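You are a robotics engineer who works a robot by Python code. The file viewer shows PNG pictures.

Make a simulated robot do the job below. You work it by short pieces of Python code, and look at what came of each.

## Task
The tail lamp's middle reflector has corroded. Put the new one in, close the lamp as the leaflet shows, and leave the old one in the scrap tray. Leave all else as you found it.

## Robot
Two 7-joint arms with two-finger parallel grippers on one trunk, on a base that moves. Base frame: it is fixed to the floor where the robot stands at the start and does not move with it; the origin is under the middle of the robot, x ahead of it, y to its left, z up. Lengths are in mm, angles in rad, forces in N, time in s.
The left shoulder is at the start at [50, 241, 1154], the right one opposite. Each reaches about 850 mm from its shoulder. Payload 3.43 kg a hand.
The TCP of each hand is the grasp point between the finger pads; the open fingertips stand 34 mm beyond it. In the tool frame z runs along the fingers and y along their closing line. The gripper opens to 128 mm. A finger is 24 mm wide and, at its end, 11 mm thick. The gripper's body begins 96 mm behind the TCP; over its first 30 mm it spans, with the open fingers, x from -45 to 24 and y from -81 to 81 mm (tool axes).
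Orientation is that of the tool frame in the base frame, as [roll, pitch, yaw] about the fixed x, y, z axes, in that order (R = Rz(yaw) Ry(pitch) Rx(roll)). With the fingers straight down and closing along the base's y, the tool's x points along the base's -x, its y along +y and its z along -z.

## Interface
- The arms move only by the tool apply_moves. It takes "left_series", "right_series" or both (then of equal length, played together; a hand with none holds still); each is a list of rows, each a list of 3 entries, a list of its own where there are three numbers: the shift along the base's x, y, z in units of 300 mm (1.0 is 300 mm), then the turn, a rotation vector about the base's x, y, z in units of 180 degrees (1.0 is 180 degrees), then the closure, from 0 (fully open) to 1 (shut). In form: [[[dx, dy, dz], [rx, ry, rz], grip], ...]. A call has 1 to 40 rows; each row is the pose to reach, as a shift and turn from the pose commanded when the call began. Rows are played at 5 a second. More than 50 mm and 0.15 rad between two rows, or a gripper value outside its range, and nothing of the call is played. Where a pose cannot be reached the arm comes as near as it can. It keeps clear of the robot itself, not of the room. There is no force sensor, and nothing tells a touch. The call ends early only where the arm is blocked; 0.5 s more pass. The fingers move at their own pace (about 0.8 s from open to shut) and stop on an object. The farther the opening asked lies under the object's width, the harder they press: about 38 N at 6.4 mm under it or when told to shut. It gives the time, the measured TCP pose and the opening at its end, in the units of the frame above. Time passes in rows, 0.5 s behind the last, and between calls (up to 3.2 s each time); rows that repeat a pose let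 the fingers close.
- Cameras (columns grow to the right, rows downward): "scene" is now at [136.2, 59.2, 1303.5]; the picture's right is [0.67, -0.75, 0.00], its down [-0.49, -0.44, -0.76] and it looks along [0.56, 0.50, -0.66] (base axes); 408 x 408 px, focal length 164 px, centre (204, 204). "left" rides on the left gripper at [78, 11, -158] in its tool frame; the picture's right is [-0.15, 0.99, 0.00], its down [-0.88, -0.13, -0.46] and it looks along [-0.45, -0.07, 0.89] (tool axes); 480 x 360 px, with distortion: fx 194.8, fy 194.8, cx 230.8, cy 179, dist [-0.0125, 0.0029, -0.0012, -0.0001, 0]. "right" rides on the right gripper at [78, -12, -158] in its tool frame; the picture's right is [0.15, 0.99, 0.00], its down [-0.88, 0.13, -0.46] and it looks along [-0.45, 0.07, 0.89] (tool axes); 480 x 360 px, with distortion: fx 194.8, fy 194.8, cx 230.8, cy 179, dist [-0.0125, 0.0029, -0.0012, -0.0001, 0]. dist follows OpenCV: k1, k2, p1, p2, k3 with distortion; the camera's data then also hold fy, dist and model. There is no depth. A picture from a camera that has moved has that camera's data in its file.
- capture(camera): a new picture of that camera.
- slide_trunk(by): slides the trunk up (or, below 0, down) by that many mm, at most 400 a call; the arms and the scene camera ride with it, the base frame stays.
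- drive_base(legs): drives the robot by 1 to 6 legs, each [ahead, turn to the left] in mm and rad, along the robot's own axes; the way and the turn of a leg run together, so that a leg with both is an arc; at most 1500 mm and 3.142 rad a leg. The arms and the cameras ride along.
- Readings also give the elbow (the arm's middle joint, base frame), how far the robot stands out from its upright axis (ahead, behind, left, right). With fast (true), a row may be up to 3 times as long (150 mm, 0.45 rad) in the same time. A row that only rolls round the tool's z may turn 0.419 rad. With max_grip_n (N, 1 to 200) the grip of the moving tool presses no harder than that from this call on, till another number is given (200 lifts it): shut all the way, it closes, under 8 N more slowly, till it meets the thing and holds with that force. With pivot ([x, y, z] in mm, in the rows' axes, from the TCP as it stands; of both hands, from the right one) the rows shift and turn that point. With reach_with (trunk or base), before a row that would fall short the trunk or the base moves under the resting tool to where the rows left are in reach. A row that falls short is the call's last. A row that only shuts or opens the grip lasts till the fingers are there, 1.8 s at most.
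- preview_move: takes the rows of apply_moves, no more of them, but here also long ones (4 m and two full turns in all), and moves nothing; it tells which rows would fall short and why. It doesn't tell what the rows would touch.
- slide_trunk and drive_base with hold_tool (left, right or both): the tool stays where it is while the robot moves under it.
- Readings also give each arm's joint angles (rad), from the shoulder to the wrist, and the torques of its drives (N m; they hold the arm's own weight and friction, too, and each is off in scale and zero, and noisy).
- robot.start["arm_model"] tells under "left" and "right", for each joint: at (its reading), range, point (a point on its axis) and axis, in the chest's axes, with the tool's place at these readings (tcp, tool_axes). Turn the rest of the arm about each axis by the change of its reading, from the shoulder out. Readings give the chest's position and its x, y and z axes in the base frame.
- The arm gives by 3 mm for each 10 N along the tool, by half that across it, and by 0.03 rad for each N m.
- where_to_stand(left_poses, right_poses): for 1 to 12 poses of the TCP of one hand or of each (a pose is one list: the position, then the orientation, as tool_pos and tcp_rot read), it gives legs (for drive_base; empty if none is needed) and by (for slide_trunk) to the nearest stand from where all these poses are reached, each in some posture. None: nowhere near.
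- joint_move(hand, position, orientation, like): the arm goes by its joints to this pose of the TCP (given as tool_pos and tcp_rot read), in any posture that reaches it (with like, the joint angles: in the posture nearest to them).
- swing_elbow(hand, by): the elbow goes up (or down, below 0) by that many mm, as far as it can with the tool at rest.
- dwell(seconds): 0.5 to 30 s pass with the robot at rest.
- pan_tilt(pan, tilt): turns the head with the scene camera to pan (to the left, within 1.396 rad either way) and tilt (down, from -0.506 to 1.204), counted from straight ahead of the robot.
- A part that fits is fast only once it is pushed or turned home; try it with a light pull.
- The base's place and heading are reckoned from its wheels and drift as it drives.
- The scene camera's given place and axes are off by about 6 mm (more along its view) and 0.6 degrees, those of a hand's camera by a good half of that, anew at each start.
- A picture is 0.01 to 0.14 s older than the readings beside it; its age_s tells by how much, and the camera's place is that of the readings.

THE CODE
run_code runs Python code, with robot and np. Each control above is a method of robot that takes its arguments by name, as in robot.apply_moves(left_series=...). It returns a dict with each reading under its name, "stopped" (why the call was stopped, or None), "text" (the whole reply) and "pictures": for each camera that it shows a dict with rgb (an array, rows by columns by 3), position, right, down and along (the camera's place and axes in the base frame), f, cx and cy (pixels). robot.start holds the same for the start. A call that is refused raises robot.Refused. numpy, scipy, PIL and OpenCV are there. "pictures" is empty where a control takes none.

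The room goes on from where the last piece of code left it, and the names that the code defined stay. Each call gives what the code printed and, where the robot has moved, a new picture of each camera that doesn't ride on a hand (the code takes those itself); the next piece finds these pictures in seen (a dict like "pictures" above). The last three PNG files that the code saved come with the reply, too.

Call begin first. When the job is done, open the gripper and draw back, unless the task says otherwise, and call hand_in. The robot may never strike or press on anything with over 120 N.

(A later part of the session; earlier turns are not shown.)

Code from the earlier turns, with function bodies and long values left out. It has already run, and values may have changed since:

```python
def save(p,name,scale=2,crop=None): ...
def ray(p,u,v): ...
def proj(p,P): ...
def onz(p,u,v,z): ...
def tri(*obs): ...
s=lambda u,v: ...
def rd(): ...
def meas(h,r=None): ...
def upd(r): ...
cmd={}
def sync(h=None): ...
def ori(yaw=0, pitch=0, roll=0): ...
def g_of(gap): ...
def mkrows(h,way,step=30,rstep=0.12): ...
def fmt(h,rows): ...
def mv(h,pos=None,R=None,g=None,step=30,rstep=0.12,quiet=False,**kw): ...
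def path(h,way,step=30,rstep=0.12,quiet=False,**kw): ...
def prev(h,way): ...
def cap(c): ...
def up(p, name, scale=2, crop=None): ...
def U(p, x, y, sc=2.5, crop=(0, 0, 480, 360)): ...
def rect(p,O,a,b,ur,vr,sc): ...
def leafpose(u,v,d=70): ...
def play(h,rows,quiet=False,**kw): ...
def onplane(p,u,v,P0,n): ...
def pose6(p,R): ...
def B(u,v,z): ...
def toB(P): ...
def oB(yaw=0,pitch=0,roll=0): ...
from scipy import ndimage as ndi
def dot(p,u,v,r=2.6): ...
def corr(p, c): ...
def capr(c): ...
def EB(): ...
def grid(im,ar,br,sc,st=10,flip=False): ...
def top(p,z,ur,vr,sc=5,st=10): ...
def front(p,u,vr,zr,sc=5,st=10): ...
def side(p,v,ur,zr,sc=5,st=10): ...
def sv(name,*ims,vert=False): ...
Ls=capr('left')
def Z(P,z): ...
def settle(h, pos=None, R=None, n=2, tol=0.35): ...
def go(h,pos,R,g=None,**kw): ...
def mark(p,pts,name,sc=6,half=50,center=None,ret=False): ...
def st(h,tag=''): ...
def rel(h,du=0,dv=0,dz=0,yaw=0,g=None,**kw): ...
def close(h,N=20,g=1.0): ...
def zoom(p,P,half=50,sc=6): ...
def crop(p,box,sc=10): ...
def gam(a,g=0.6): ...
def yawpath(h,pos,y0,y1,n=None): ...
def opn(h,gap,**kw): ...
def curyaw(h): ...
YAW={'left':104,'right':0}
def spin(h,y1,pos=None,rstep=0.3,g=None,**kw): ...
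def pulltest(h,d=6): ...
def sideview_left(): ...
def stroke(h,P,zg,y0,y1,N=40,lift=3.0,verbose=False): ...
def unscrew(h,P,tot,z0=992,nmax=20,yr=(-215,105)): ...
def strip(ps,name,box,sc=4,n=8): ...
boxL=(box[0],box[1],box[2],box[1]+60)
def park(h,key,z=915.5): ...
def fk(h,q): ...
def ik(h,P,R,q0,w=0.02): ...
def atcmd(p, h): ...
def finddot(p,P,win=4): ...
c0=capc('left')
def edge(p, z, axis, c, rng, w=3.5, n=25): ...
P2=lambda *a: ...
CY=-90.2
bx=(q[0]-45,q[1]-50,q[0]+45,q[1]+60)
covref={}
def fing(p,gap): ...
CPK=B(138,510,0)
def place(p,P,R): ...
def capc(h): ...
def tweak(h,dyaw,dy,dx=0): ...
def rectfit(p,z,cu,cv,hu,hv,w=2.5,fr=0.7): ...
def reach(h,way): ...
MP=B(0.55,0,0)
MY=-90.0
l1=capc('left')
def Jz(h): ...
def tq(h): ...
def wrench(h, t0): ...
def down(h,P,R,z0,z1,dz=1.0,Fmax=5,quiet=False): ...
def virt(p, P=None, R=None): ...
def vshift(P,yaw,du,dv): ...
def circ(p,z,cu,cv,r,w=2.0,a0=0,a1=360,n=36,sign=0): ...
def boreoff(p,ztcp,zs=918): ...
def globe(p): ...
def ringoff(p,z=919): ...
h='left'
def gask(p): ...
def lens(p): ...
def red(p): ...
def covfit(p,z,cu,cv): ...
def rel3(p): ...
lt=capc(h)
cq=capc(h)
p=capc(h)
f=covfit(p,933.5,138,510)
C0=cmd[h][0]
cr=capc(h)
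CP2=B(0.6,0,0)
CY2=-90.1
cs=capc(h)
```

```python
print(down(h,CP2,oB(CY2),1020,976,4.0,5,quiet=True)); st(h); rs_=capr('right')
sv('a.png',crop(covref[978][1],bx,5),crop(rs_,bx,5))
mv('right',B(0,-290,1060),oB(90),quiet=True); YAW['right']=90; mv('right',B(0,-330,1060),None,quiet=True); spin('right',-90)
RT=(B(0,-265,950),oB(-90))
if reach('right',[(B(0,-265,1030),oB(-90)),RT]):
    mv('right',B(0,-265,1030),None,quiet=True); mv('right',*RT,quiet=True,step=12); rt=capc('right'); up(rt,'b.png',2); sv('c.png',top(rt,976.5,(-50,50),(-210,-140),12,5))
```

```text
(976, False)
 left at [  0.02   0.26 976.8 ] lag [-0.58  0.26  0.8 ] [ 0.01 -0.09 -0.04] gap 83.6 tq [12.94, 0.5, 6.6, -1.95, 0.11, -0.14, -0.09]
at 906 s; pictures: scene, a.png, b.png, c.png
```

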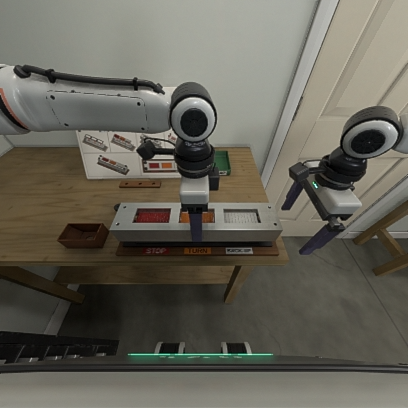

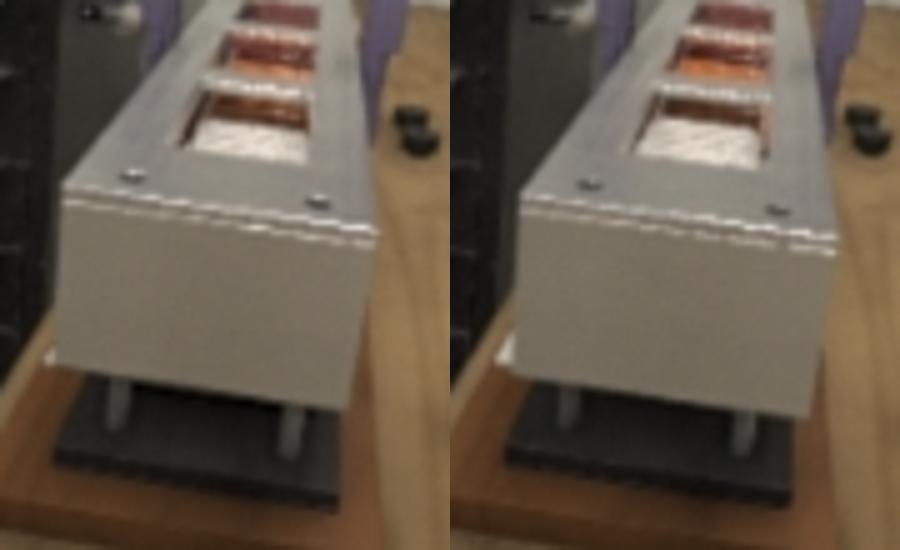

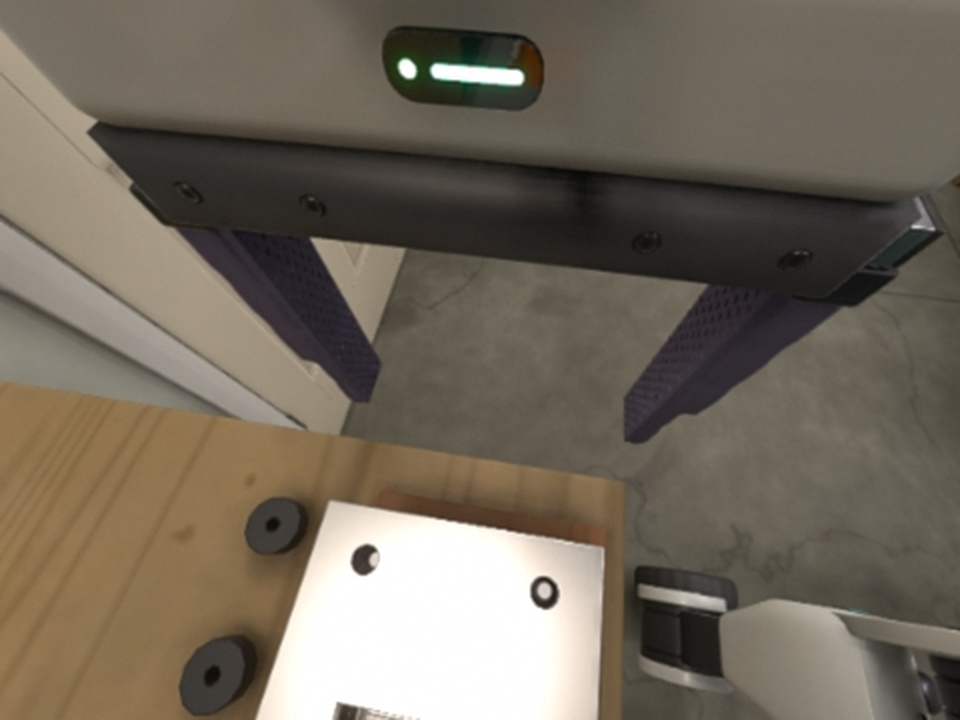

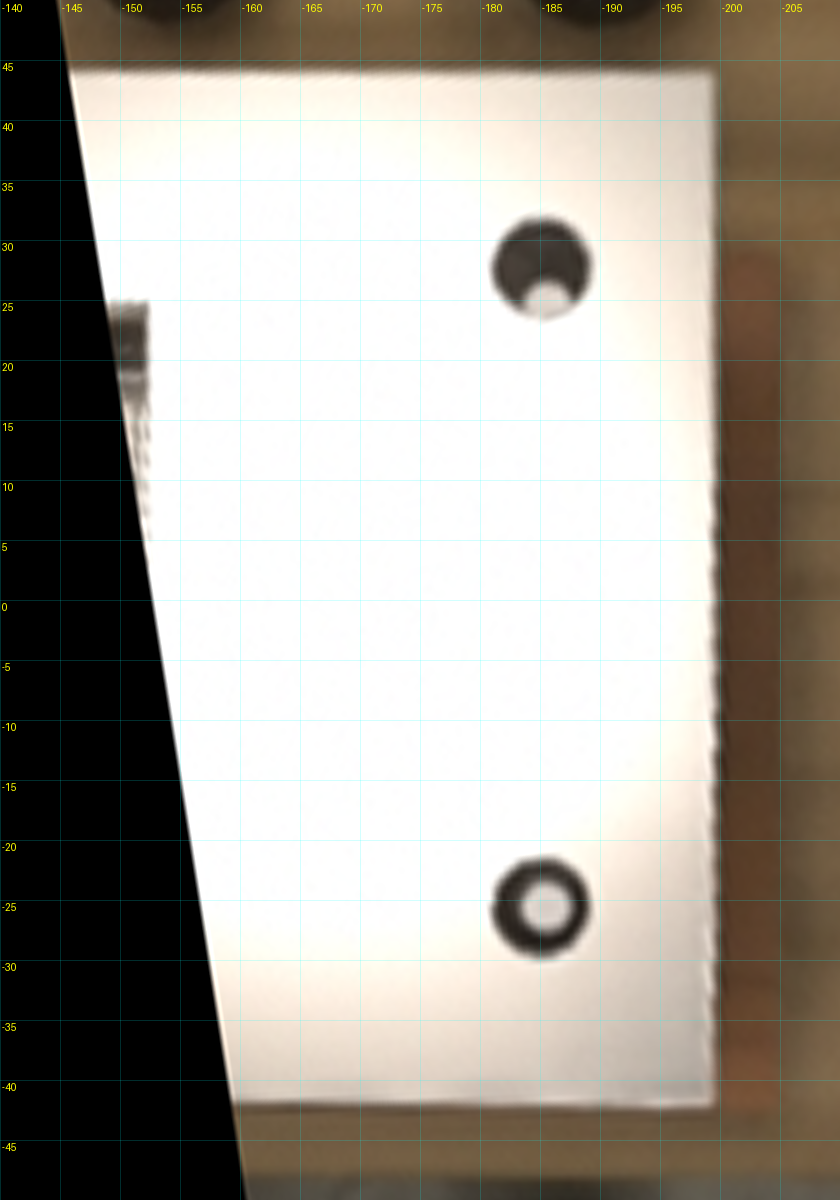

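```python
CP2=B(0.2,-0.1,0); CY2=-90.28
mv(h,Z(CP2,974),oB(CY2),quiet=True); rt2=capc('right')
z,c=down(h,CP2,oB(CY2),973,962,1.0,5); print(z,c); rt3=capc('right')
sv('a.png',top(rt2,974.5,(-45,45),(-205,-150),9,5),top(rt3,z+0.5,(-45,45),(-205,-150),9,5)); cs=capc(h); sv('b.png',top(cs,z+0.5,(-50,50),(-60,120),6))
```

```text
z 972.0 [ -0.64  -0.75 972.6 ] lag 0.6 F [-0.9  1.2 -0.3] M [-0.3  -0.27  0.04]
z 971.0 [ -1.22   0.75 971.4 ] lag 0.4 F [ 0.1 -0.2 -0.8] M [ 0.02 -0.06  0.  ]
z 970.0 [ -0.55  -0.87 969.7 ] lag -0.3 F [-0.3 -0.2 -0.1] M [ 0.02 -0.12 -0.01]
z 969.0 [ -0.35   0.52 969.  ] lag 0.0 F [-2.5  0.8  0.9] M [-0.14 -0.28  0.09]
z 968.0 [ -0.37  -0.99 968.3 ] lag 0.3 F [-0.1 -0.9 -0.2] M [0.21 0.05 0.  ]
z 967.0 [ -0.93  -0.   966.8 ] lag -0.2 F [-0.4 -0.4 -1. ] M [ 0.04 -0.1   0.05]
z 966.0 [  0.13   0.35 966.1 ] lag 0.1 F [ 0.2 -1.6 -0. ] M [ 0.43  0.07 -0.04]
z 965.0 [ -1.2   -1.17 964.9 ] lag -0.1 F [-0.3  0.9 -0.2] M [-0.22 -0.09 -0.01]
z 964.0 [ -0.87  -0.31 964.5 ] lag 0.5 F [-0.9  0.3 -0.4] M [-0.09 -0.27  0.03]
z 963.0 [  1.08  -0.1  961.7 ] lag -1.3 F [ 0.3 -1.7 -0.1] M [ 0.43  0.02 -0.01]
z 962.0 [  0.26  -0.18 961.4 ] lag -0.6 F [-0.3 -1.3 -0.3] M [ 0.29 -0.16  0.02]
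962 False
at 912 s; pictures: scene, a.png, b.png
```

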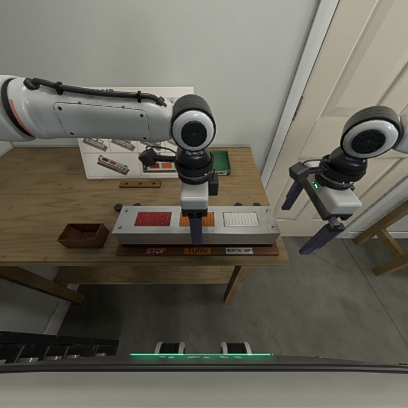

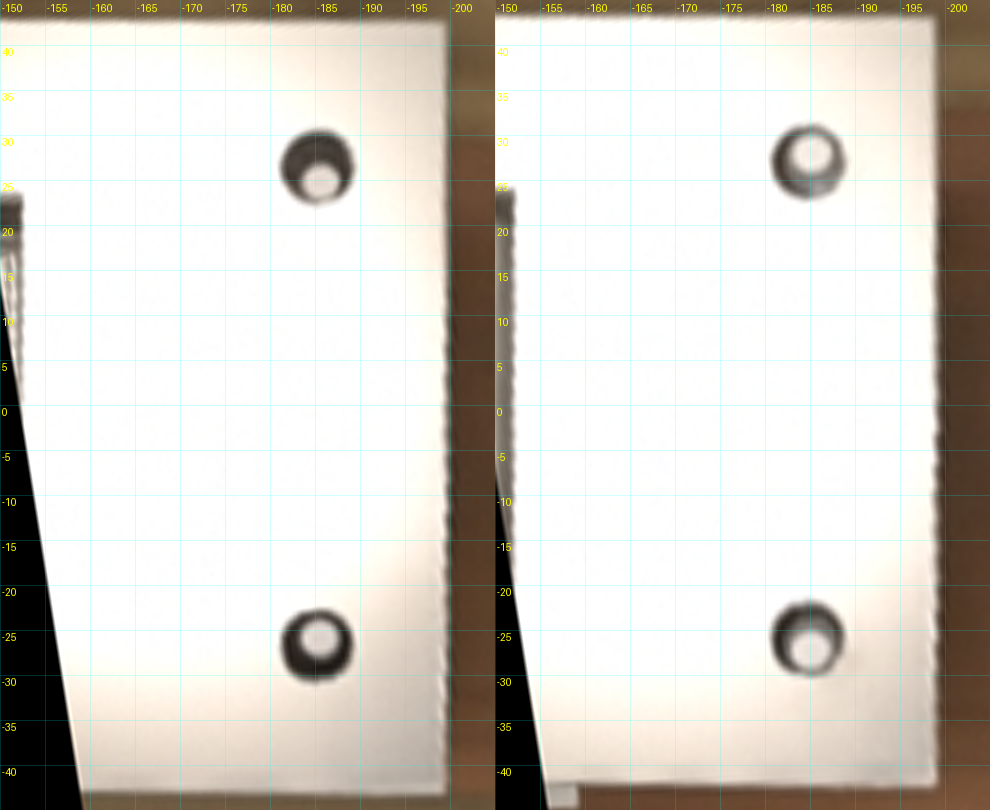

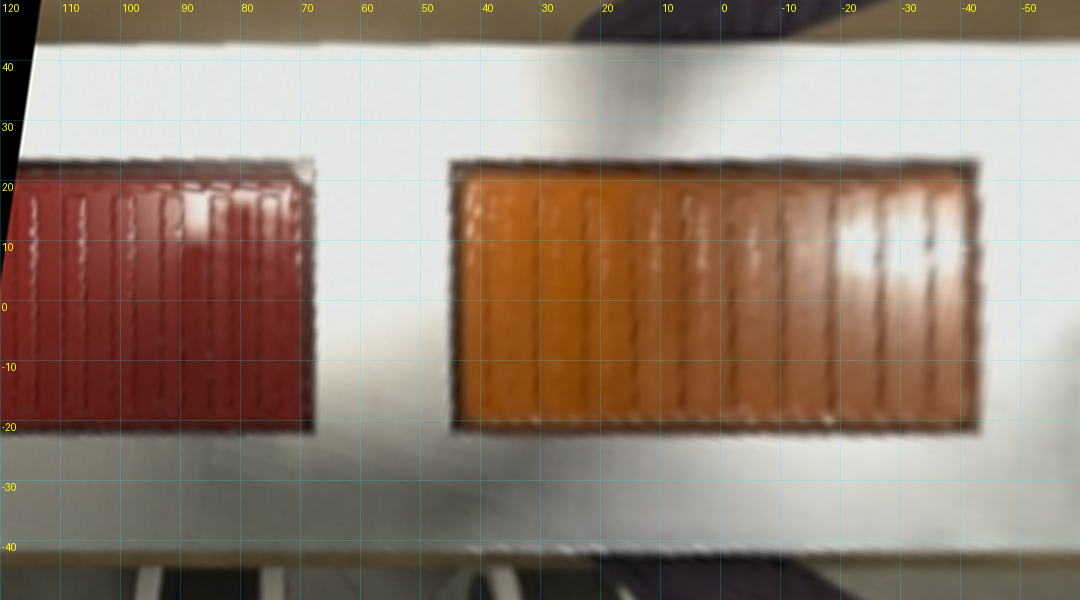

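```python
CP2=B(0.0,-0.1,0)
z,c=down(h,CP2,oB(CY2),960,949,1.0,9); print(z,c); rt4=capc('right'); cs=capc(h)
sv('a.png',top(rt4,954.5,(-45,45),(-205,-150),7,5),top(cs,954.5,(-50,50),(-60,120),6))
```

```text
z 959.0 [ -0.18  -0.42 958.2 ] lag -0.8 F [-0.3  1.3 -0.2] M [-0.35 -0.05 -0.08]
z 958.0 [  1.25   0.38 957.6 ] lag -0.4 F [ 0.2 -0.9 -0.4] M [ 0.18  0.03 -0.03]
z 957.0 [  0.23  -0.38 958.4 ] lag 1.4 F [ 0.9 -1.5 -0.8] M [ 0.3   0.15 -0.04]
z 956.0 [ -0.1   -0.53 955.1 ] lag -0.9 F [-0.9  1.3 -0.1] M [-0.32 -0.2  -0.02]
z 955.0 [ -0.9   0.2 955. ] lag 0.0 F [ 0.3 -0.8 -0.9] M [ 0.14  0.01 -0.03]
z 954.0 [ -0.17  -0.32 953.8 ] lag -0.2 F [ 1.2 -2.  -1.3] M [ 0.49  0.31 -0.07]
z 953.0 [ -0.18  -0.42 953.8 ] lag 0.8 F [ 1.  -2.1 -4.9] M [ 0.42  0.17 -0.09]
z 952.0 [ -0.18  -0.42 953.8 ] lag 1.8 F [-0.6  0.2 -4.1] M [-0.16 -0.15 -0.01]
z 951.0 [ -0.18  -0.42 953.8 ] lag 2.8 F [ 0.8 -2.9 -9.7] M [ 0.45 -0.02  0.  ]
951.0 True
at 917 s; pictures: scene, a.png
```

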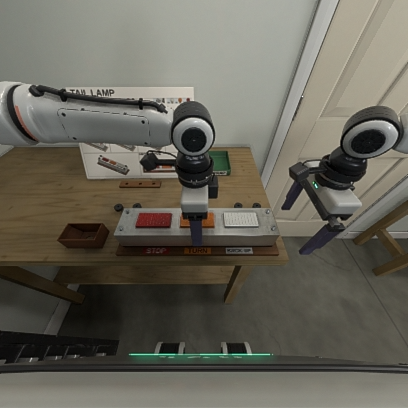

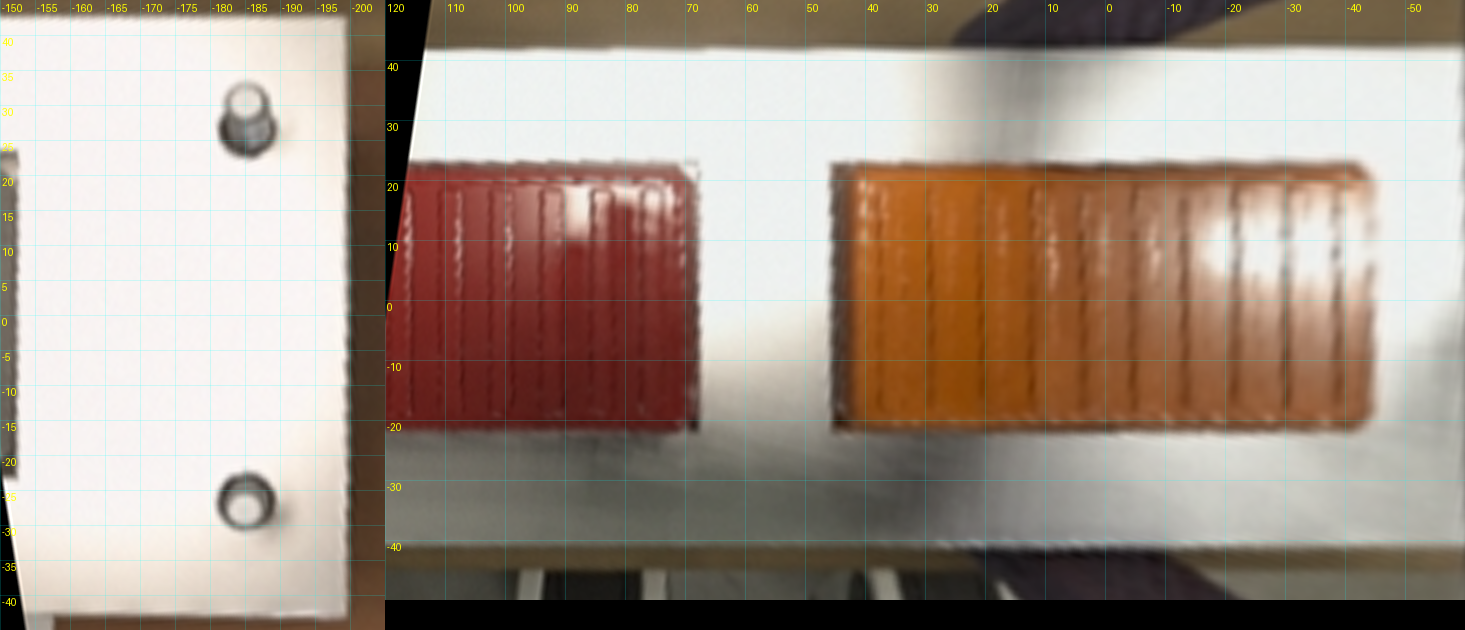

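```python
mv(h,Z(CP2,952.5),oB(CY2),quiet=True); opn(h,108); mv(h,Z(CP2,1040),oB(CY2),quiet=True,step=12); YAW[h]=-90
mv('right',B(0,-265,1040),None,quiet=True,step=15); spin('right',0); mv('right',B(100,-160,1040),oB(0),g_of(60),quiet=True); mv('right',B(100,-160,990),oB(0),quiet=True,step=12); pr=capc('right')
Ls3=sideview_left()
sv('a.png',side(Ls,200,(-70,70),(880,990),5),side(Ls3,200,(-70,70),(880,990),5))
spin('left',0,g=g_of(60)); mv('left',B(100,230,1040),oB(0),quiet=True); mv('left',B(100,230,990),oB(0),quiet=True,step=12); pl=capc('left')
sv('b.png',top(pl,895.5,(60,140),(160,300),5),top(pr,895.5,(60,140),(-230,-90),5))
```

```text
at 938 s; pictures: scene, a.png, b.png
```

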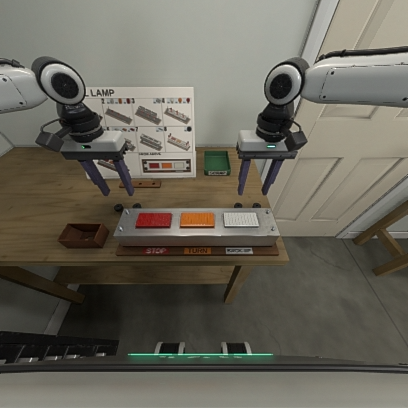

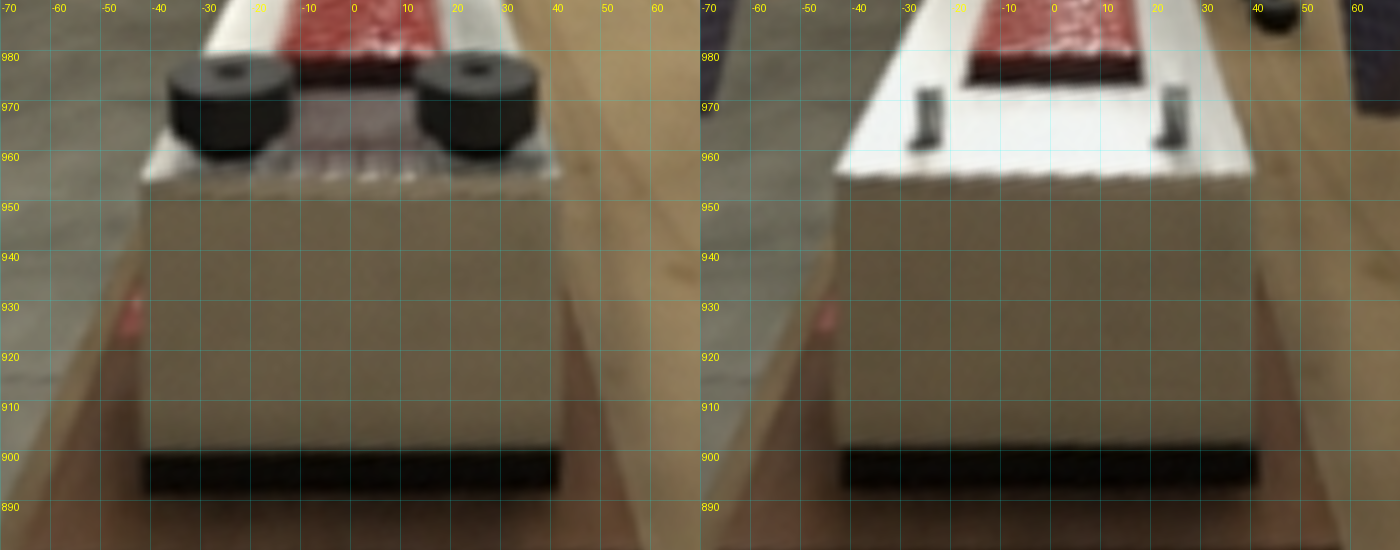

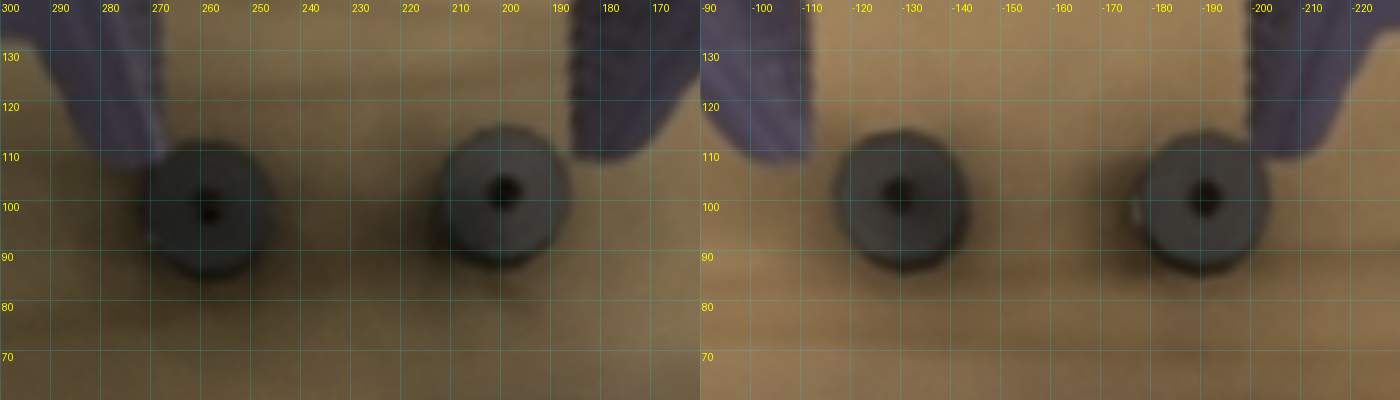

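```python
ZB={'left':0.0,'right':1.0}
def holefit(p,z,cu,cv,R=3.6):
    # darkest blob near the guess, then the hole's edge
    best=None; g=ndi.gaussian_filter(p['rgb'].astype(np.float32).mean(2),1.2)
    for du in np.arange(-4,4.1,0.5):
        for dv in np.arange(-4,4.1,0.5):
            pts=[B(cu+du,cv+dv,z)]+[B(cu+du+7.5*np.cos(a),cv+dv+7.5*np.sin(a),z) for a in np.arange(8)*np.pi/4]
            q=proj(p,np.array(pts)); v=ndi.map_coordinates(g,[q[:,1],q[:,0]],order=1); s_=v[0]-np.min(v[1:])
            if best is None or s_<best[0]: best=(s_,cu+du,cv+dv)
    return circ(p,z,best[1],best[2],R,1.5,sign=1)
def nutfit(p,z,cu,cv):
    a=holefit(p,z,cu,cv); return a
def pick_nut(h,cu,cv):
    mv(h,B(cu,cv,990),oB(0),g_of(42),quiet=True); YAW[h]=0; mv(h,B(cu,cv,945+ZB[h]),oB(0),quiet=True,step=10); p=capc(h); f=nutfit(p,895.5+ZB[h],cu,cv); P2('nut',f)
    assert np.hypot(f[0]-cu,f[1]-cv)<4 and f[3]<0.5
    mv(h,B(f[0],f[1],917.5+ZB[h]),oB(0),quiet=True,step=5); p1=capc(h); f1=nutfit(p1,895.5+ZB[h],f[0],f[1]); P2('nut',f1)
    if np.hypot(*(f1[:2]-f[:2]))>0.4 and np.hypot(*(f1[:2]-f[:2]))<3: mv(h,B(f1[0],f1[1],917.5+ZB[h]),oB(0),quiet=True)
    close(h,40); st(h); c=cmd[h][0]
    mv(h,Z(c,930),None,quiet=True,step=4); mv(h,Z(c,1055),None,quiet=True,step=20); p2=capc(h)
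    off=nutfit(place(p2,B(0,0,917.5),oB(0)),895.5,0,0); P2('nut in hand',off)
    return off,[p,p1,p2]
def studfit(p,P,z=967):
    c=toB(P); return circ(p,z,c[0],c[1],2.4,1.6)
h='left'; off,ps=pick_nut(h,99,259)
SLB=B(26.5,186.2,0); SLF=B(-26,186.2,0)
mv(h,Z(SLB,1058),oB(0),quiet=True); spin(h,90); p=capc(h); print(rd()['left_joint angles'])
sv('a.png',*[gam(crop(q,boxL,6)) for q in ps]); sv('b.png',top(p,967,(-45,60),(150,215),9,5))
```

```text
nut [ 98.96 258.98   3.55   0.1 ]
nut [ 99.61 259.66   3.31   0.13]
 left at [ 98.27 258.98 917.2 ] lag [-1.34 -0.67 -0.3 ] [-0.07 -0.13 -0.  ] gap 25.8 tq [12.71, -0.97, 5.94, -0.77, 0.08, -0.06, -0.03]
nut in hand [-0.46  0.37  3.51  0.11]
[2.159, 0.78, -1.892, 1.861, 1.995, -1.562, 2.59]
at 950 s; pictures: scene, a.png, b.png
```

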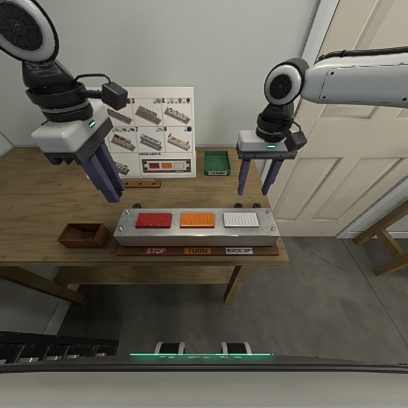

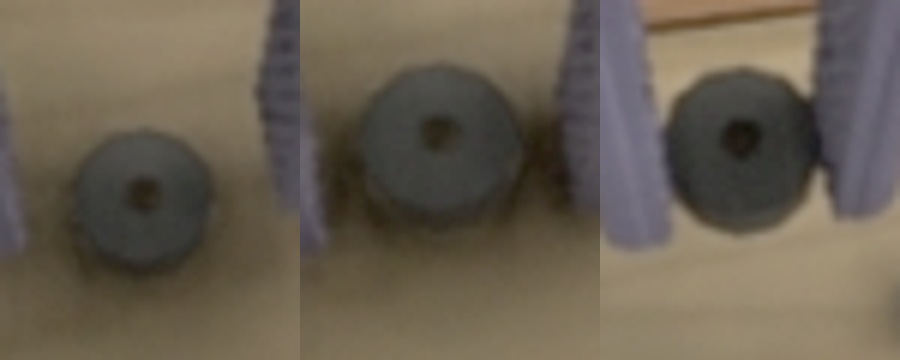

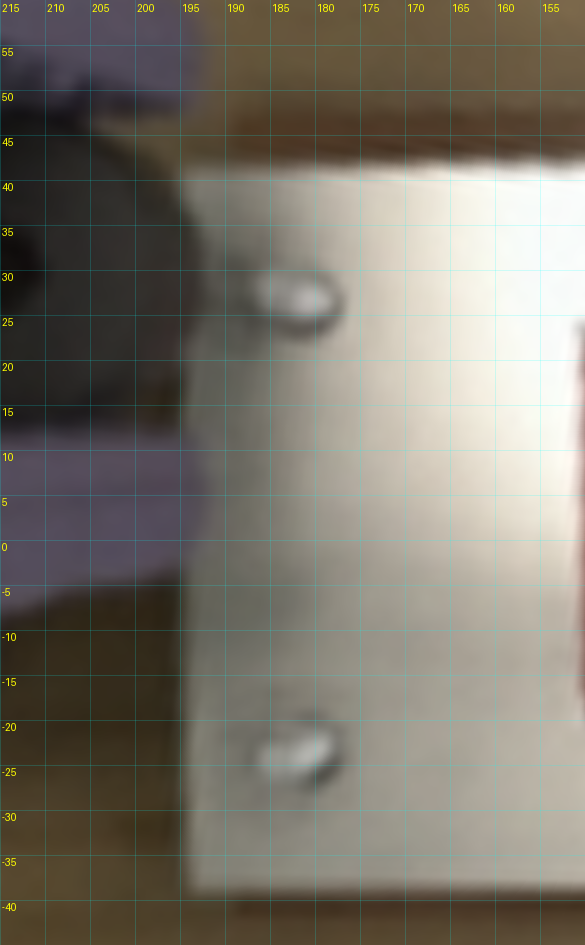

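```python
mv(h,B(12,262,1058),None,quiet=True); mv(h,B(12,262,1000),None,quiet=True,step=12); pv=capc(h)
def cedges(p,sg):
    # cover's end edge (v at u=0) and its centre line (u at v=186*sg, with the slope)
    a=edge(p,954.5,'u',42,(sg*100,sg*165),3); b=edge(p,954.5,'u',-42,(sg*100,sg*165),3)
    return a,b
sv('a.png',top(pv,967,(-50,50),(140,215),10,5))
P2(circ(pv,967,26.5,186,2.3,1.3),circ(pv,967,-26,186,2.3,1.3)); P2(circ(pv,954.5,25.5,186,4.2,1.3,sign=1),circ(pv,954.5,-27,186,4.2,1.3,sign=1))
P2(edge(pv,954.5,'v',200,(-38,38),3),edge(pv,954.5,'u',42,(150,195),3),edge(pv,954.5,'u',-42,(150,195),3))
```

```text
[ 25.75 186.28   2.62   0.33] [-25.73 185.99   1.62   0.21]
[ 25.95 185.94   3.58   0.14] [-26.89 186.3    3.72   0.45]
[199.4    0.55   0.04] [44.1  -0.26  0.04] [-40.23  -0.17   0.02]
at 953 s; pictures: scene, a.png
```

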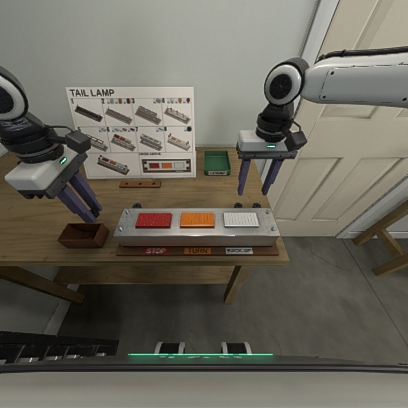

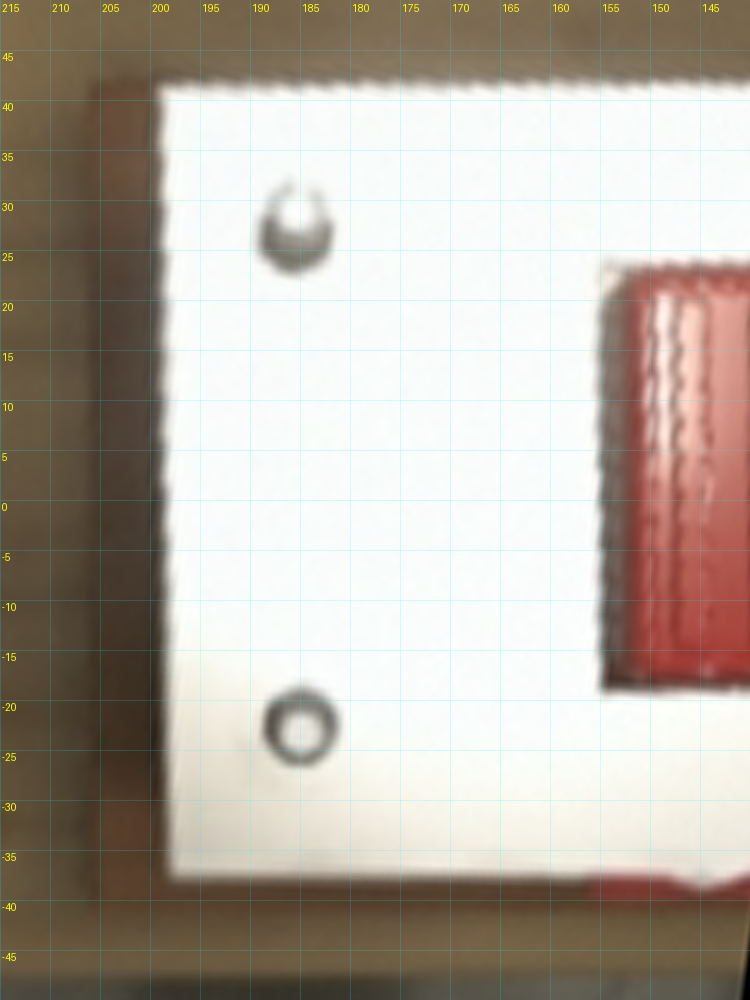

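```python
def coverframe(p,sg):
    r=sorted((sg*118,sg*160))
    a=edge(p,954.5,'u',42,r,3.5); b=edge(p,954.5,'u',-42,r,3.5)
    side_=-np.sign(toB(p['tp'])[0])
    e=edge(p,954.5,'v',sg*199.5,sorted((side_*14,side_*38)),3.5)
    return (a[0]+b[0])/2,e[0],np.array([a[0]-b[0],a[2],b[2],e[2]])
def nutxy(h,off):
    a=np.radians(YAW[h]); c=toB(cmd[h][0]); return c[:2]+np.array([np.cos(a)*off[0]-np.sin(a)*off[1],np.sin(a)*off[0]+np.cos(a)*off[1]])
def servo(h,sg,ru,rv,off,z,n=5):
    for i in range(n):
        p=capc(h); cu,ev,qq=coverframe(p,sg); goal=np.array([cu+ru,ev-sg*rv]); e=goal-nutxy(h,off)
        P2('stud',goal,'err',e,qq)
        assert np.linalg.norm(e)<4 and abs(qq[0]-84.5)<2.5
        if np.linalg.norm(e)<0.35: break
        c=toB(cmd[h][0]); mv(h,B(c[0]+e[0]*0.8,c[1]+e[1]*0.8,z),None,quiet=True)
    return p
r=sorted((118,160)); P2(edge(pv,954.5,'u',43,r,3.5),edge(pv,954.5,'u',-41,r,3.5),edge(pv,954.5,'v',199.5,(-38,-14),3.5),edge(pv,954.5,'v',199.5,(14,38),3.5))
mv(h,B(12,262,1030),None,quiet=True); mv(h,B(27.5,186,1030),None,quiet=True); mv(h,B(27.5,186,1009),None,quiet=True,step=6)
p=servo(h,1,27.1,13.9,off,1009); sv('a.png',top(p,954.5,(-60,60),(100,230),7))
```

```text
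code40:12: RuntimeWarning: invalid value encountered in scalar divide
  ww=np.clip(g-0.6*g[i],0,None)*(abs(xs-xs[i])<1.5); out.append((ww*xs).sum()/ww.sum())
Traceback (most recent call last):
  File "code91", line 18, in <module>
    r=sorted((118,160)); P2(edge(pv,954.5,'u',43,r,3.5),edge(pv,954.5,'u',-41,r,3.5),edge(pv,954.5,'v',199.5,(-38,-14),3.5),edge(pv,954.5,'v',199.5,(14,38),3.5))
                            ~~~~^^^^^^^^^^^^^^^^^^^^^^^
  File "code40", line 14, in edge
    s_=least_squares(lambda k:k[0]+k[1]*(ts-tm)-out,[np.median(out),0],loss='soft_l1',f_scale=0.2)
ValueError: Initial guess is outside of provided bounds
at 953 s; pictures: none, as the robot has not moved
```

```python
P2(edge(pv,954.5,'u',44,(150,190),3.5),edge(pv,954.5,'u',-40,(150,190),3.5),edge(pv,954.5,'v',199.5,(-36,-14),3.5),edge(pv,954.5,'v',199.5,(14,38),3.5))
mv(h,B(12,262,1030),None,quiet=True); mv(h,B(27.5,186,1030),None,quiet=True); mv(h,B(27.5,186,1009),None,quiet=True,step=6)
p=capc(h); sv('a.png',top(p,954.5,(-60,60),(100,230),7)); P2(*coverframe(p,1))
```

```text
[44.2  -0.35  0.05] [-40.2   -0.18   0.03] [199.17   0.62   0.03] [199.62   0.5    0.03]
1.24780822080508 199.3199414820154 [84.06  0.05  0.01  0.03]
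at 956 s; pictures: scene, a.png
```

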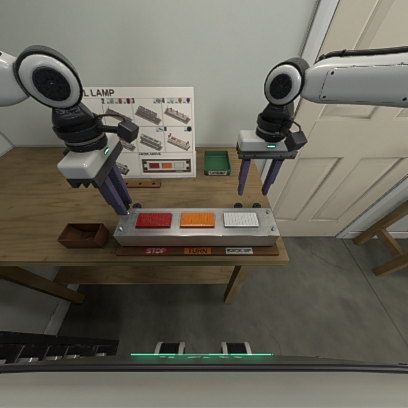

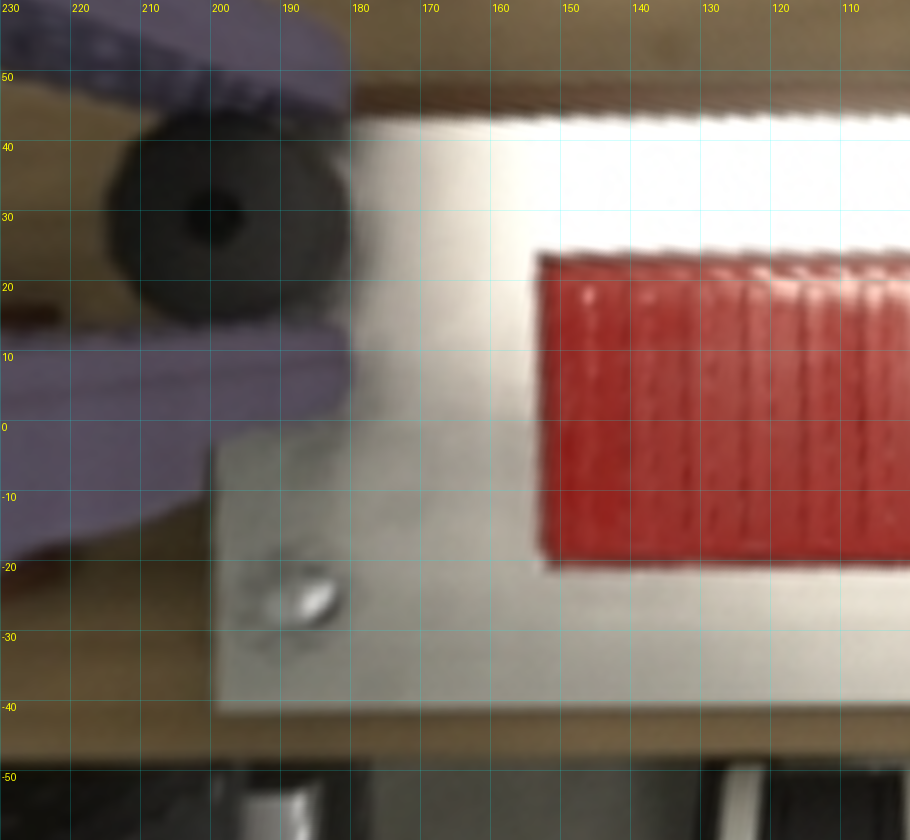

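```python
p=servo(h,1,27.05,13.9,off,1009)
c=cmd[h][0]; z,ct=down(h,c,oB(YAW[h]),1007,992,1.0,5); print(z,ct); p=capc(h); sv('a.png',gam(crop(p,boxL,10)))
```

```text
stud [ 28.3  185.41] err [ 1.16 -0.13] [84.05  0.06  0.02  0.02]
stud [ 28.22 185.2 ] err [ 0.16 -0.24] [83.98  0.05  0.01  0.03]
z 1006.0 [  27.6   184.31 1006.7 ] lag 0.7 F [-0.4  0.9  0.1] M [-0.22 -0.11  0.  ]
z 1005.0 [  27.7   184.29 1004.4 ] lag -0.6 F [-0.7  1.1  0.2] M [-0.25 -0.17  0.  ]
z 1004.0 [  28.23  185.12 1003.6 ] lag -0.4 F [-0.5  0.9  0.1] M [-0.22 -0.12  0.  ]
z 1003.0 [  26.84  185.33 1002.4 ] lag -0.6 F [-0.   2.2 -0.3] M [-0.17  0.01 -0.08]
z 1002.0 [  27.22  186.49 1002.  ] lag 0.0 F [ 0.6 -0.1 -0.2] M [ 0.25  0.09 -0.01]
z 1001.0 [  27.22  186.49 1001.9 ] lag 0.9 F [ 0.9 -0.2  1. ] M [ 0.25  0.25 -0.05]
z 1000.0 [  28.04  185.25 1000.7 ] lag 0.7 F [ 0.7  0.1 -0.4] M [0.25 0.1  0.01]
z 999.0 [ 27.83 185.18 999.3 ] lag 0.3 F [ 0.3  3.  -0.5] M [-0.18  0.08 -0.09]
z 998.0 [ 26.87 184.82 999.1 ] lag 1.1 F [0.5 2.9 0.4] M [0.31 0.13 0.01]
z 997.0 [ 26.59 185.67 997.3 ] lag 0.3 F [ 4.2  1.8 -0.1] M [ 0.36  0.53 -0.03]
z 996.0 [ 26.59 185.67 997.3 ] lag 1.3 F [ 4.4  1.5 -2.4] M [ 0.25  0.52 -0.07]
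z 995.0 [ 26.59 185.67 997.3 ] lag 2.3 F [ 3.7  1.8 -4.6] M [ 0.08  0.29 -0.05]
z 994.0 [ 26.59 185.67 997.3 ] lag 3.3 F [ 0.1 -1.4 -6. ] M [ 0.34 -0.12  0.03]
994.0 True
at 963 s; pictures: scene, a.png
```

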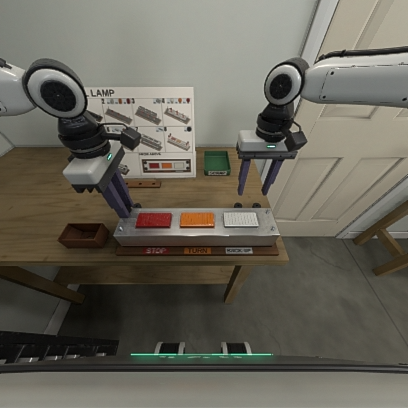

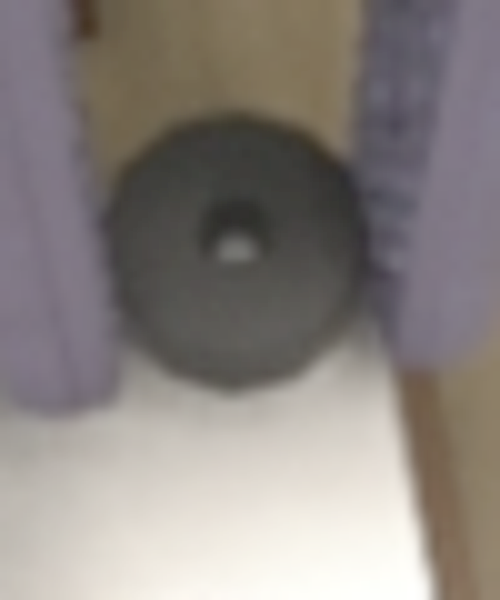

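```python
def turn_in(h,P,z,y1,dy=45,tmax=0.2,log=True):
    # clockwise in pieces; stops when the wrist torque passes tmax
    y=YAW[h]; out=[]; sg=1 if h=='left' else -1; done=False
    while y>y1+1e-6:
        d=min(dy,y-y1); y-=d; z-=d/360.
        mv(h,Z(P,z),None,quiet=True) if np.linalg.norm(cmd[h][0]-Z(P,z))>0.45 else None
        spin(h,y,rstep=0.2); t=-sg*tq(h)[6]; p_,R_=meas(h); lag=np.degrees((R_*cmd[h][1].inv()).as_rotvec())[2]
        out.append((y,t,lag,p_[2]))
        if t>tmax: done=True; break
    if log: print('  '.join('%d: %.2f/%.1f/%.1f'%o for o in out))
    return done,z
QLB=B(27.5,185.5,0); turned={'LB':0}
y0=YAW[h]; done,z=turn_in(h,QLB,995.0,-215); turned['LB']+=y0-YAW[h]; st(h)
t0=tq(h); z0=meas(h)[0][2]; rel(h,dz=6,step=1.5); st(h,'pull'); P2(wrench(h,t0)); sv('a.png',gam(crop(capc(h),boxL,10))); rel(h,dz=-4.5,step=1.5)
```

```text
45: 0.09/0.4/997.2  0: 0.09/-0.1/996.5  -45: 0.11/-0.0/996.4  -90: 0.08/-0.1/995.8  -135: 0.08/0.3/995.7  -180: 0.08/-0.0/997.0  -215: 0.08/-0.1/996.9
 left at [ 27.73 185.2  996.9 ] lag [ 0.23 -0.3   2.52] [-0.1 -0.4 -0.1] gap 25.8 tq [9.02, -1.23, 4.48, -0.55, 0.46, -0.27, -0.08]
pull left at [ 27.73 185.2  996.9 ] lag [ 0.23 -0.3  -3.48] [-0.05 -0.3  -0.1 ] gap 25.8 tq [14.27, -0.9, 7.48, -0.42, 0.58, -0.92, 0.02]
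[-3.52  1.15 13.08  0.29 -0.41  0.1 ]
at 974 s; pictures: scene, a.png
```

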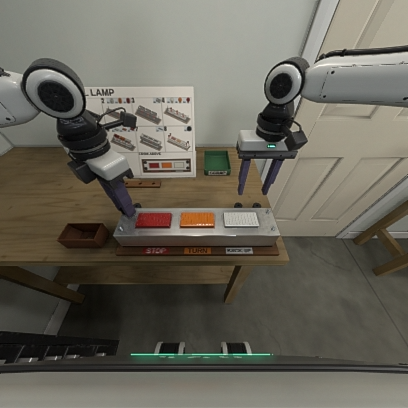

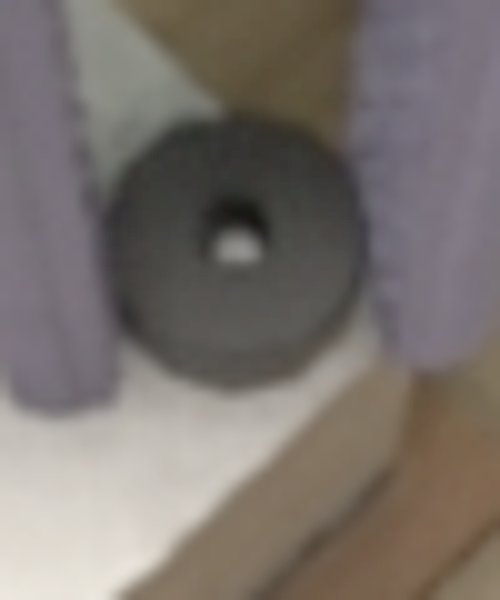

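```python
YS={'left':(90,-215),'right':(215,-95)}
def regrip(h,P,zg,y0):
    opn(h,38); mv(h,Z(P,zg+19),None,quiet=True,step=10); spin(h,y0,rstep=0.38)
    mv(h,Z(P,zg),None,quiet=True,step=8); close(h,40)
    if not 23<rd()[h+'_finger_gap']<28: raise RuntimeError('odd gap %s'%rd()[h+'_finger_gap'])
def rundown(h,key,P,upto,tmax,dy=62):
    while turned[key]<upto-1:
        zg=997.3+ZB[h]-turned[key]/360.
        y0,y1=YS[h]; regrip(h,P,zg,y0); y1=max(y1,y0-(upto-turned[key]))
        done,z=turn_in(h,P,zg-0.6,y1,dy,tmax); turned[key]+=y0-YAW[h]; print(key,turned[key],done)
        if done: return True
    return False
print(rundown(h,'LB',QLB,1220,0.17))
zg=997.3-turned['LB']/360; regrip(h,QLB,zg,90)
done,z=turn_in(h,QLB,zg-0.3,-215,10,0.2); turned['LB']+=90-YAW[h]; print(done,turned); st(h); sv('a.png',gam(crop(capc(h),boxL,10)))
```

```text
28: 0.08/-0.3/996.2  -34: 0.10/0.1/996.9  -96: 0.11/-0.3/996.7  -158: 0.08/-0.0/994.6  -215: 0.10/-0.0/994.4
LB 610 False
28: 0.02/0.0/995.2  -34: 0.08/0.1/995.0  -96: 0.10/-0.3/994.4  -158: 0.08/-0.1/994.2  -215: 0.11/-0.2/994.1
LB 915 False
28: 0.10/0.0/994.9  -34: 0.07/0.0/994.7  -96: 0.08/0.0/994.5  -158: 0.07/-0.1/994.6  -215: 0.04/-0.1/994.5
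LB 1220 False
False
80: 0.11/0.2/994.4  70: 0.09/0.0/994.4  60: 0.09/0.0/994.4  50: 0.10/-0.1/994.4  40: 0.08/-0.0/994.3  30: 0.11/-0.0/994.3  20: 0.09/-0.1/994.3  10: 0.10/-0.1/994.3  0: 0.13/0.2/994.2  -10: 0.08/0.0/994.2  -20: 0.10/0.1/993.9  -30: 0.04/0.0/993.8  -40: 0.10/-0.0/993.8  -50: 0.10/-0.0/993.8  -60: 0.11/-0.1/993.8  -70: 0.10/-0.1/993.7  -80: 0.12/0.2/993.7  -90: -0.00/0.1/993.7  -100: 0.11/0.1/993.7  -110: 0.12/0.2/993.6  -120: 0.03/0.1/994.2  -130: 0.14/0.3/994.2  -140: 0.12/0.1/994.2  -150: 0.13/0.0/994.1  -160: 0.14/0.0/994.1  -170: 0.12/0.0/994.1  -180: 0.14/0.1/994.0  -190: 0.14/0.2/994.0  -200: 0.15/-0.0/994.0  -210: 0.13/0.2/994.0  -215: 0.13/-0.0/994.0
False {'LB': 1525}
 left at [ 27.71 184.39 994.  ] lag [ 0.21 -1.11  1.03] [ 0.18 -0.09 -0.04] gap 25.7 tq [11.99, -0.41, 6.74, -1.6, 0.02, -0.14, -0.13]
at 1046 s; pictures: scene, a.png
```

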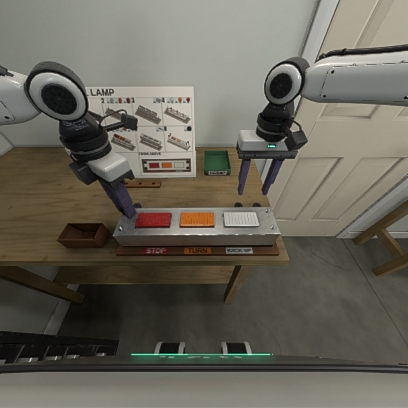

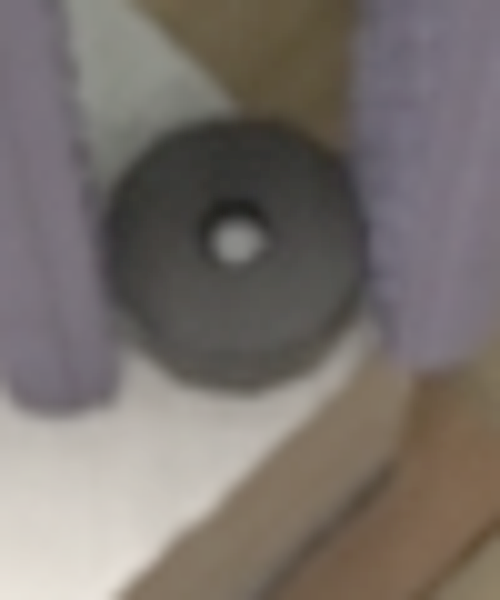

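```python
regrip(h,QLB,993.3,90); ps=[capc(h)]
for k in range(4):
    y0=YAW[h]; done,z=turn_in(h,QLB,993.2,YAW[h]-30,7.5,0.23); turned['LB']+=y0-YAW[h]; ps.append(capc(h))
    if done: break
print(done,turned); st(h); strip(ps,'a.png',boxL,7)
```

```text
82: 0.13/0.2/993.0  75: 0.15/0.1/993.0  67: 0.13/0.1/993.0  60: 0.14/0.1/993.0
52: 0.14/0.1/992.9  45: 0.16/0.1/992.9  37: 0.16/0.1/992.9  30: 0.17/0.3/992.9
22: 0.14/0.0/992.9  15: 0.13/0.2/992.8  7: 0.14/0.2/992.8  0: 0.14/0.1/992.8
-7: 0.15/0.1/992.8  -15: 0.18/0.1/992.8  -22: 0.15/0.0/992.7  -30: 0.15/0.3/992.7
False {'LB': 1645.0}
 left at [ 28.99 185.52 992.7 ] lag [ 1.49  0.02 -0.6 ] [ 0.02 -0.19  0.31] gap 25.5 tq [10.0, -1.23, 5.2, -0.5, 0.62, -0.59, -0.15]
at 1062 s; pictures: scene, a.png
```

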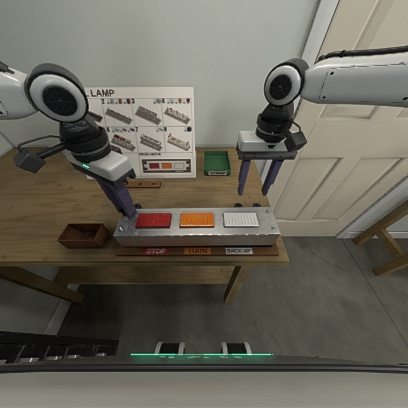

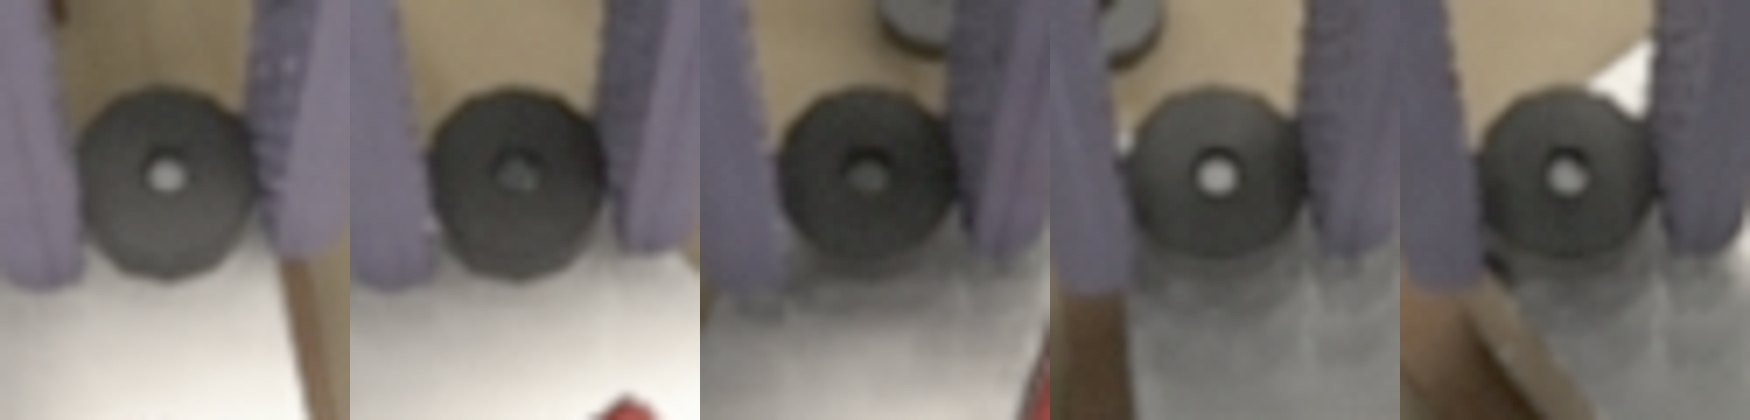

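```python
def prof(p):
    v=place(p,B(0,0,993),oB(0)); im=p['rgb'].astype(np.float32).mean(2); c=circ(v,970.5,0.5,0.3,12.8,1.5,a0=-55,a1=55)
    rs=np.arange(11,15,0.05); out=[]
    for a in np.radians(np.arange(-60,61,2)):
        q=proj(v,np.array([B(0.5+x*np.cos(a),0.3+x*np.sin(a),970.5) for x in rs])); g=ndi.map_coordinates(im,[q[:,1],q[:,0]],order=3)
        d=np.clip(np.gradient(g),0,None)**2; out.append((d*rs).sum()/d.sum())
    out=np.array(out); return out-np.polyval(np.polyfit(np.arange(61),out,2),np.arange(61))
for p in ps:
    r_=prof(p); a=np.radians(np.arange(-60,61,2)); print([(n,round(abs((r_*np.exp(1j*n*a)).mean())*2,2),int(np.degrees(np.angle((r_*np.exp(1j*n*a)).mean()))/n)) for n in (10,12,14,16)])
sv('a.png',*[gam(top(place(p,B(0,0,993),oB(0)),970.5,(-20,18),(-18,18),9,100)) for p in ps])
opn(h,40); mv(h,Z(QLB,1040),None,quiet=True); spin(h,-90,g=g_of(100)); Ls4=sideview_left()
sv('b.png',side(Ls,186,(-50,50),(940,990),8),side(Ls4,186,(-50,50),(940,990),8))
```

```text
[(10, np.float64(0.08), -8), (12, np.float64(0.06), -4), (14, np.float64(0.05), 4), (16, np.float64(0.02), 2)]
[(10, np.float64(0.09), -8), (12, np.float64(0.06), -5), (14, np.float64(0.05), 5), (16, np.float64(0.03), 3)]
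[(10, np.float64(0.11), -8), (12, np.float64(0.06), -7), (14, np.float64(0.06), 6), (16, np.float64(0.04), 3)]
[(10, np.float64(0.1), -7), (12, np.float64(0.06), -4), (14, np.float64(0.07), 5), (16, np.float64(0.03), 3)]
[(10, np.float64(0.1), -7), (12, np.float64(0.07), -6), (14, np.float64(0.06), 7), (16, np.float64(0.04), 6)]
at 1070 s; pictures: scene, a.png, b.png
```

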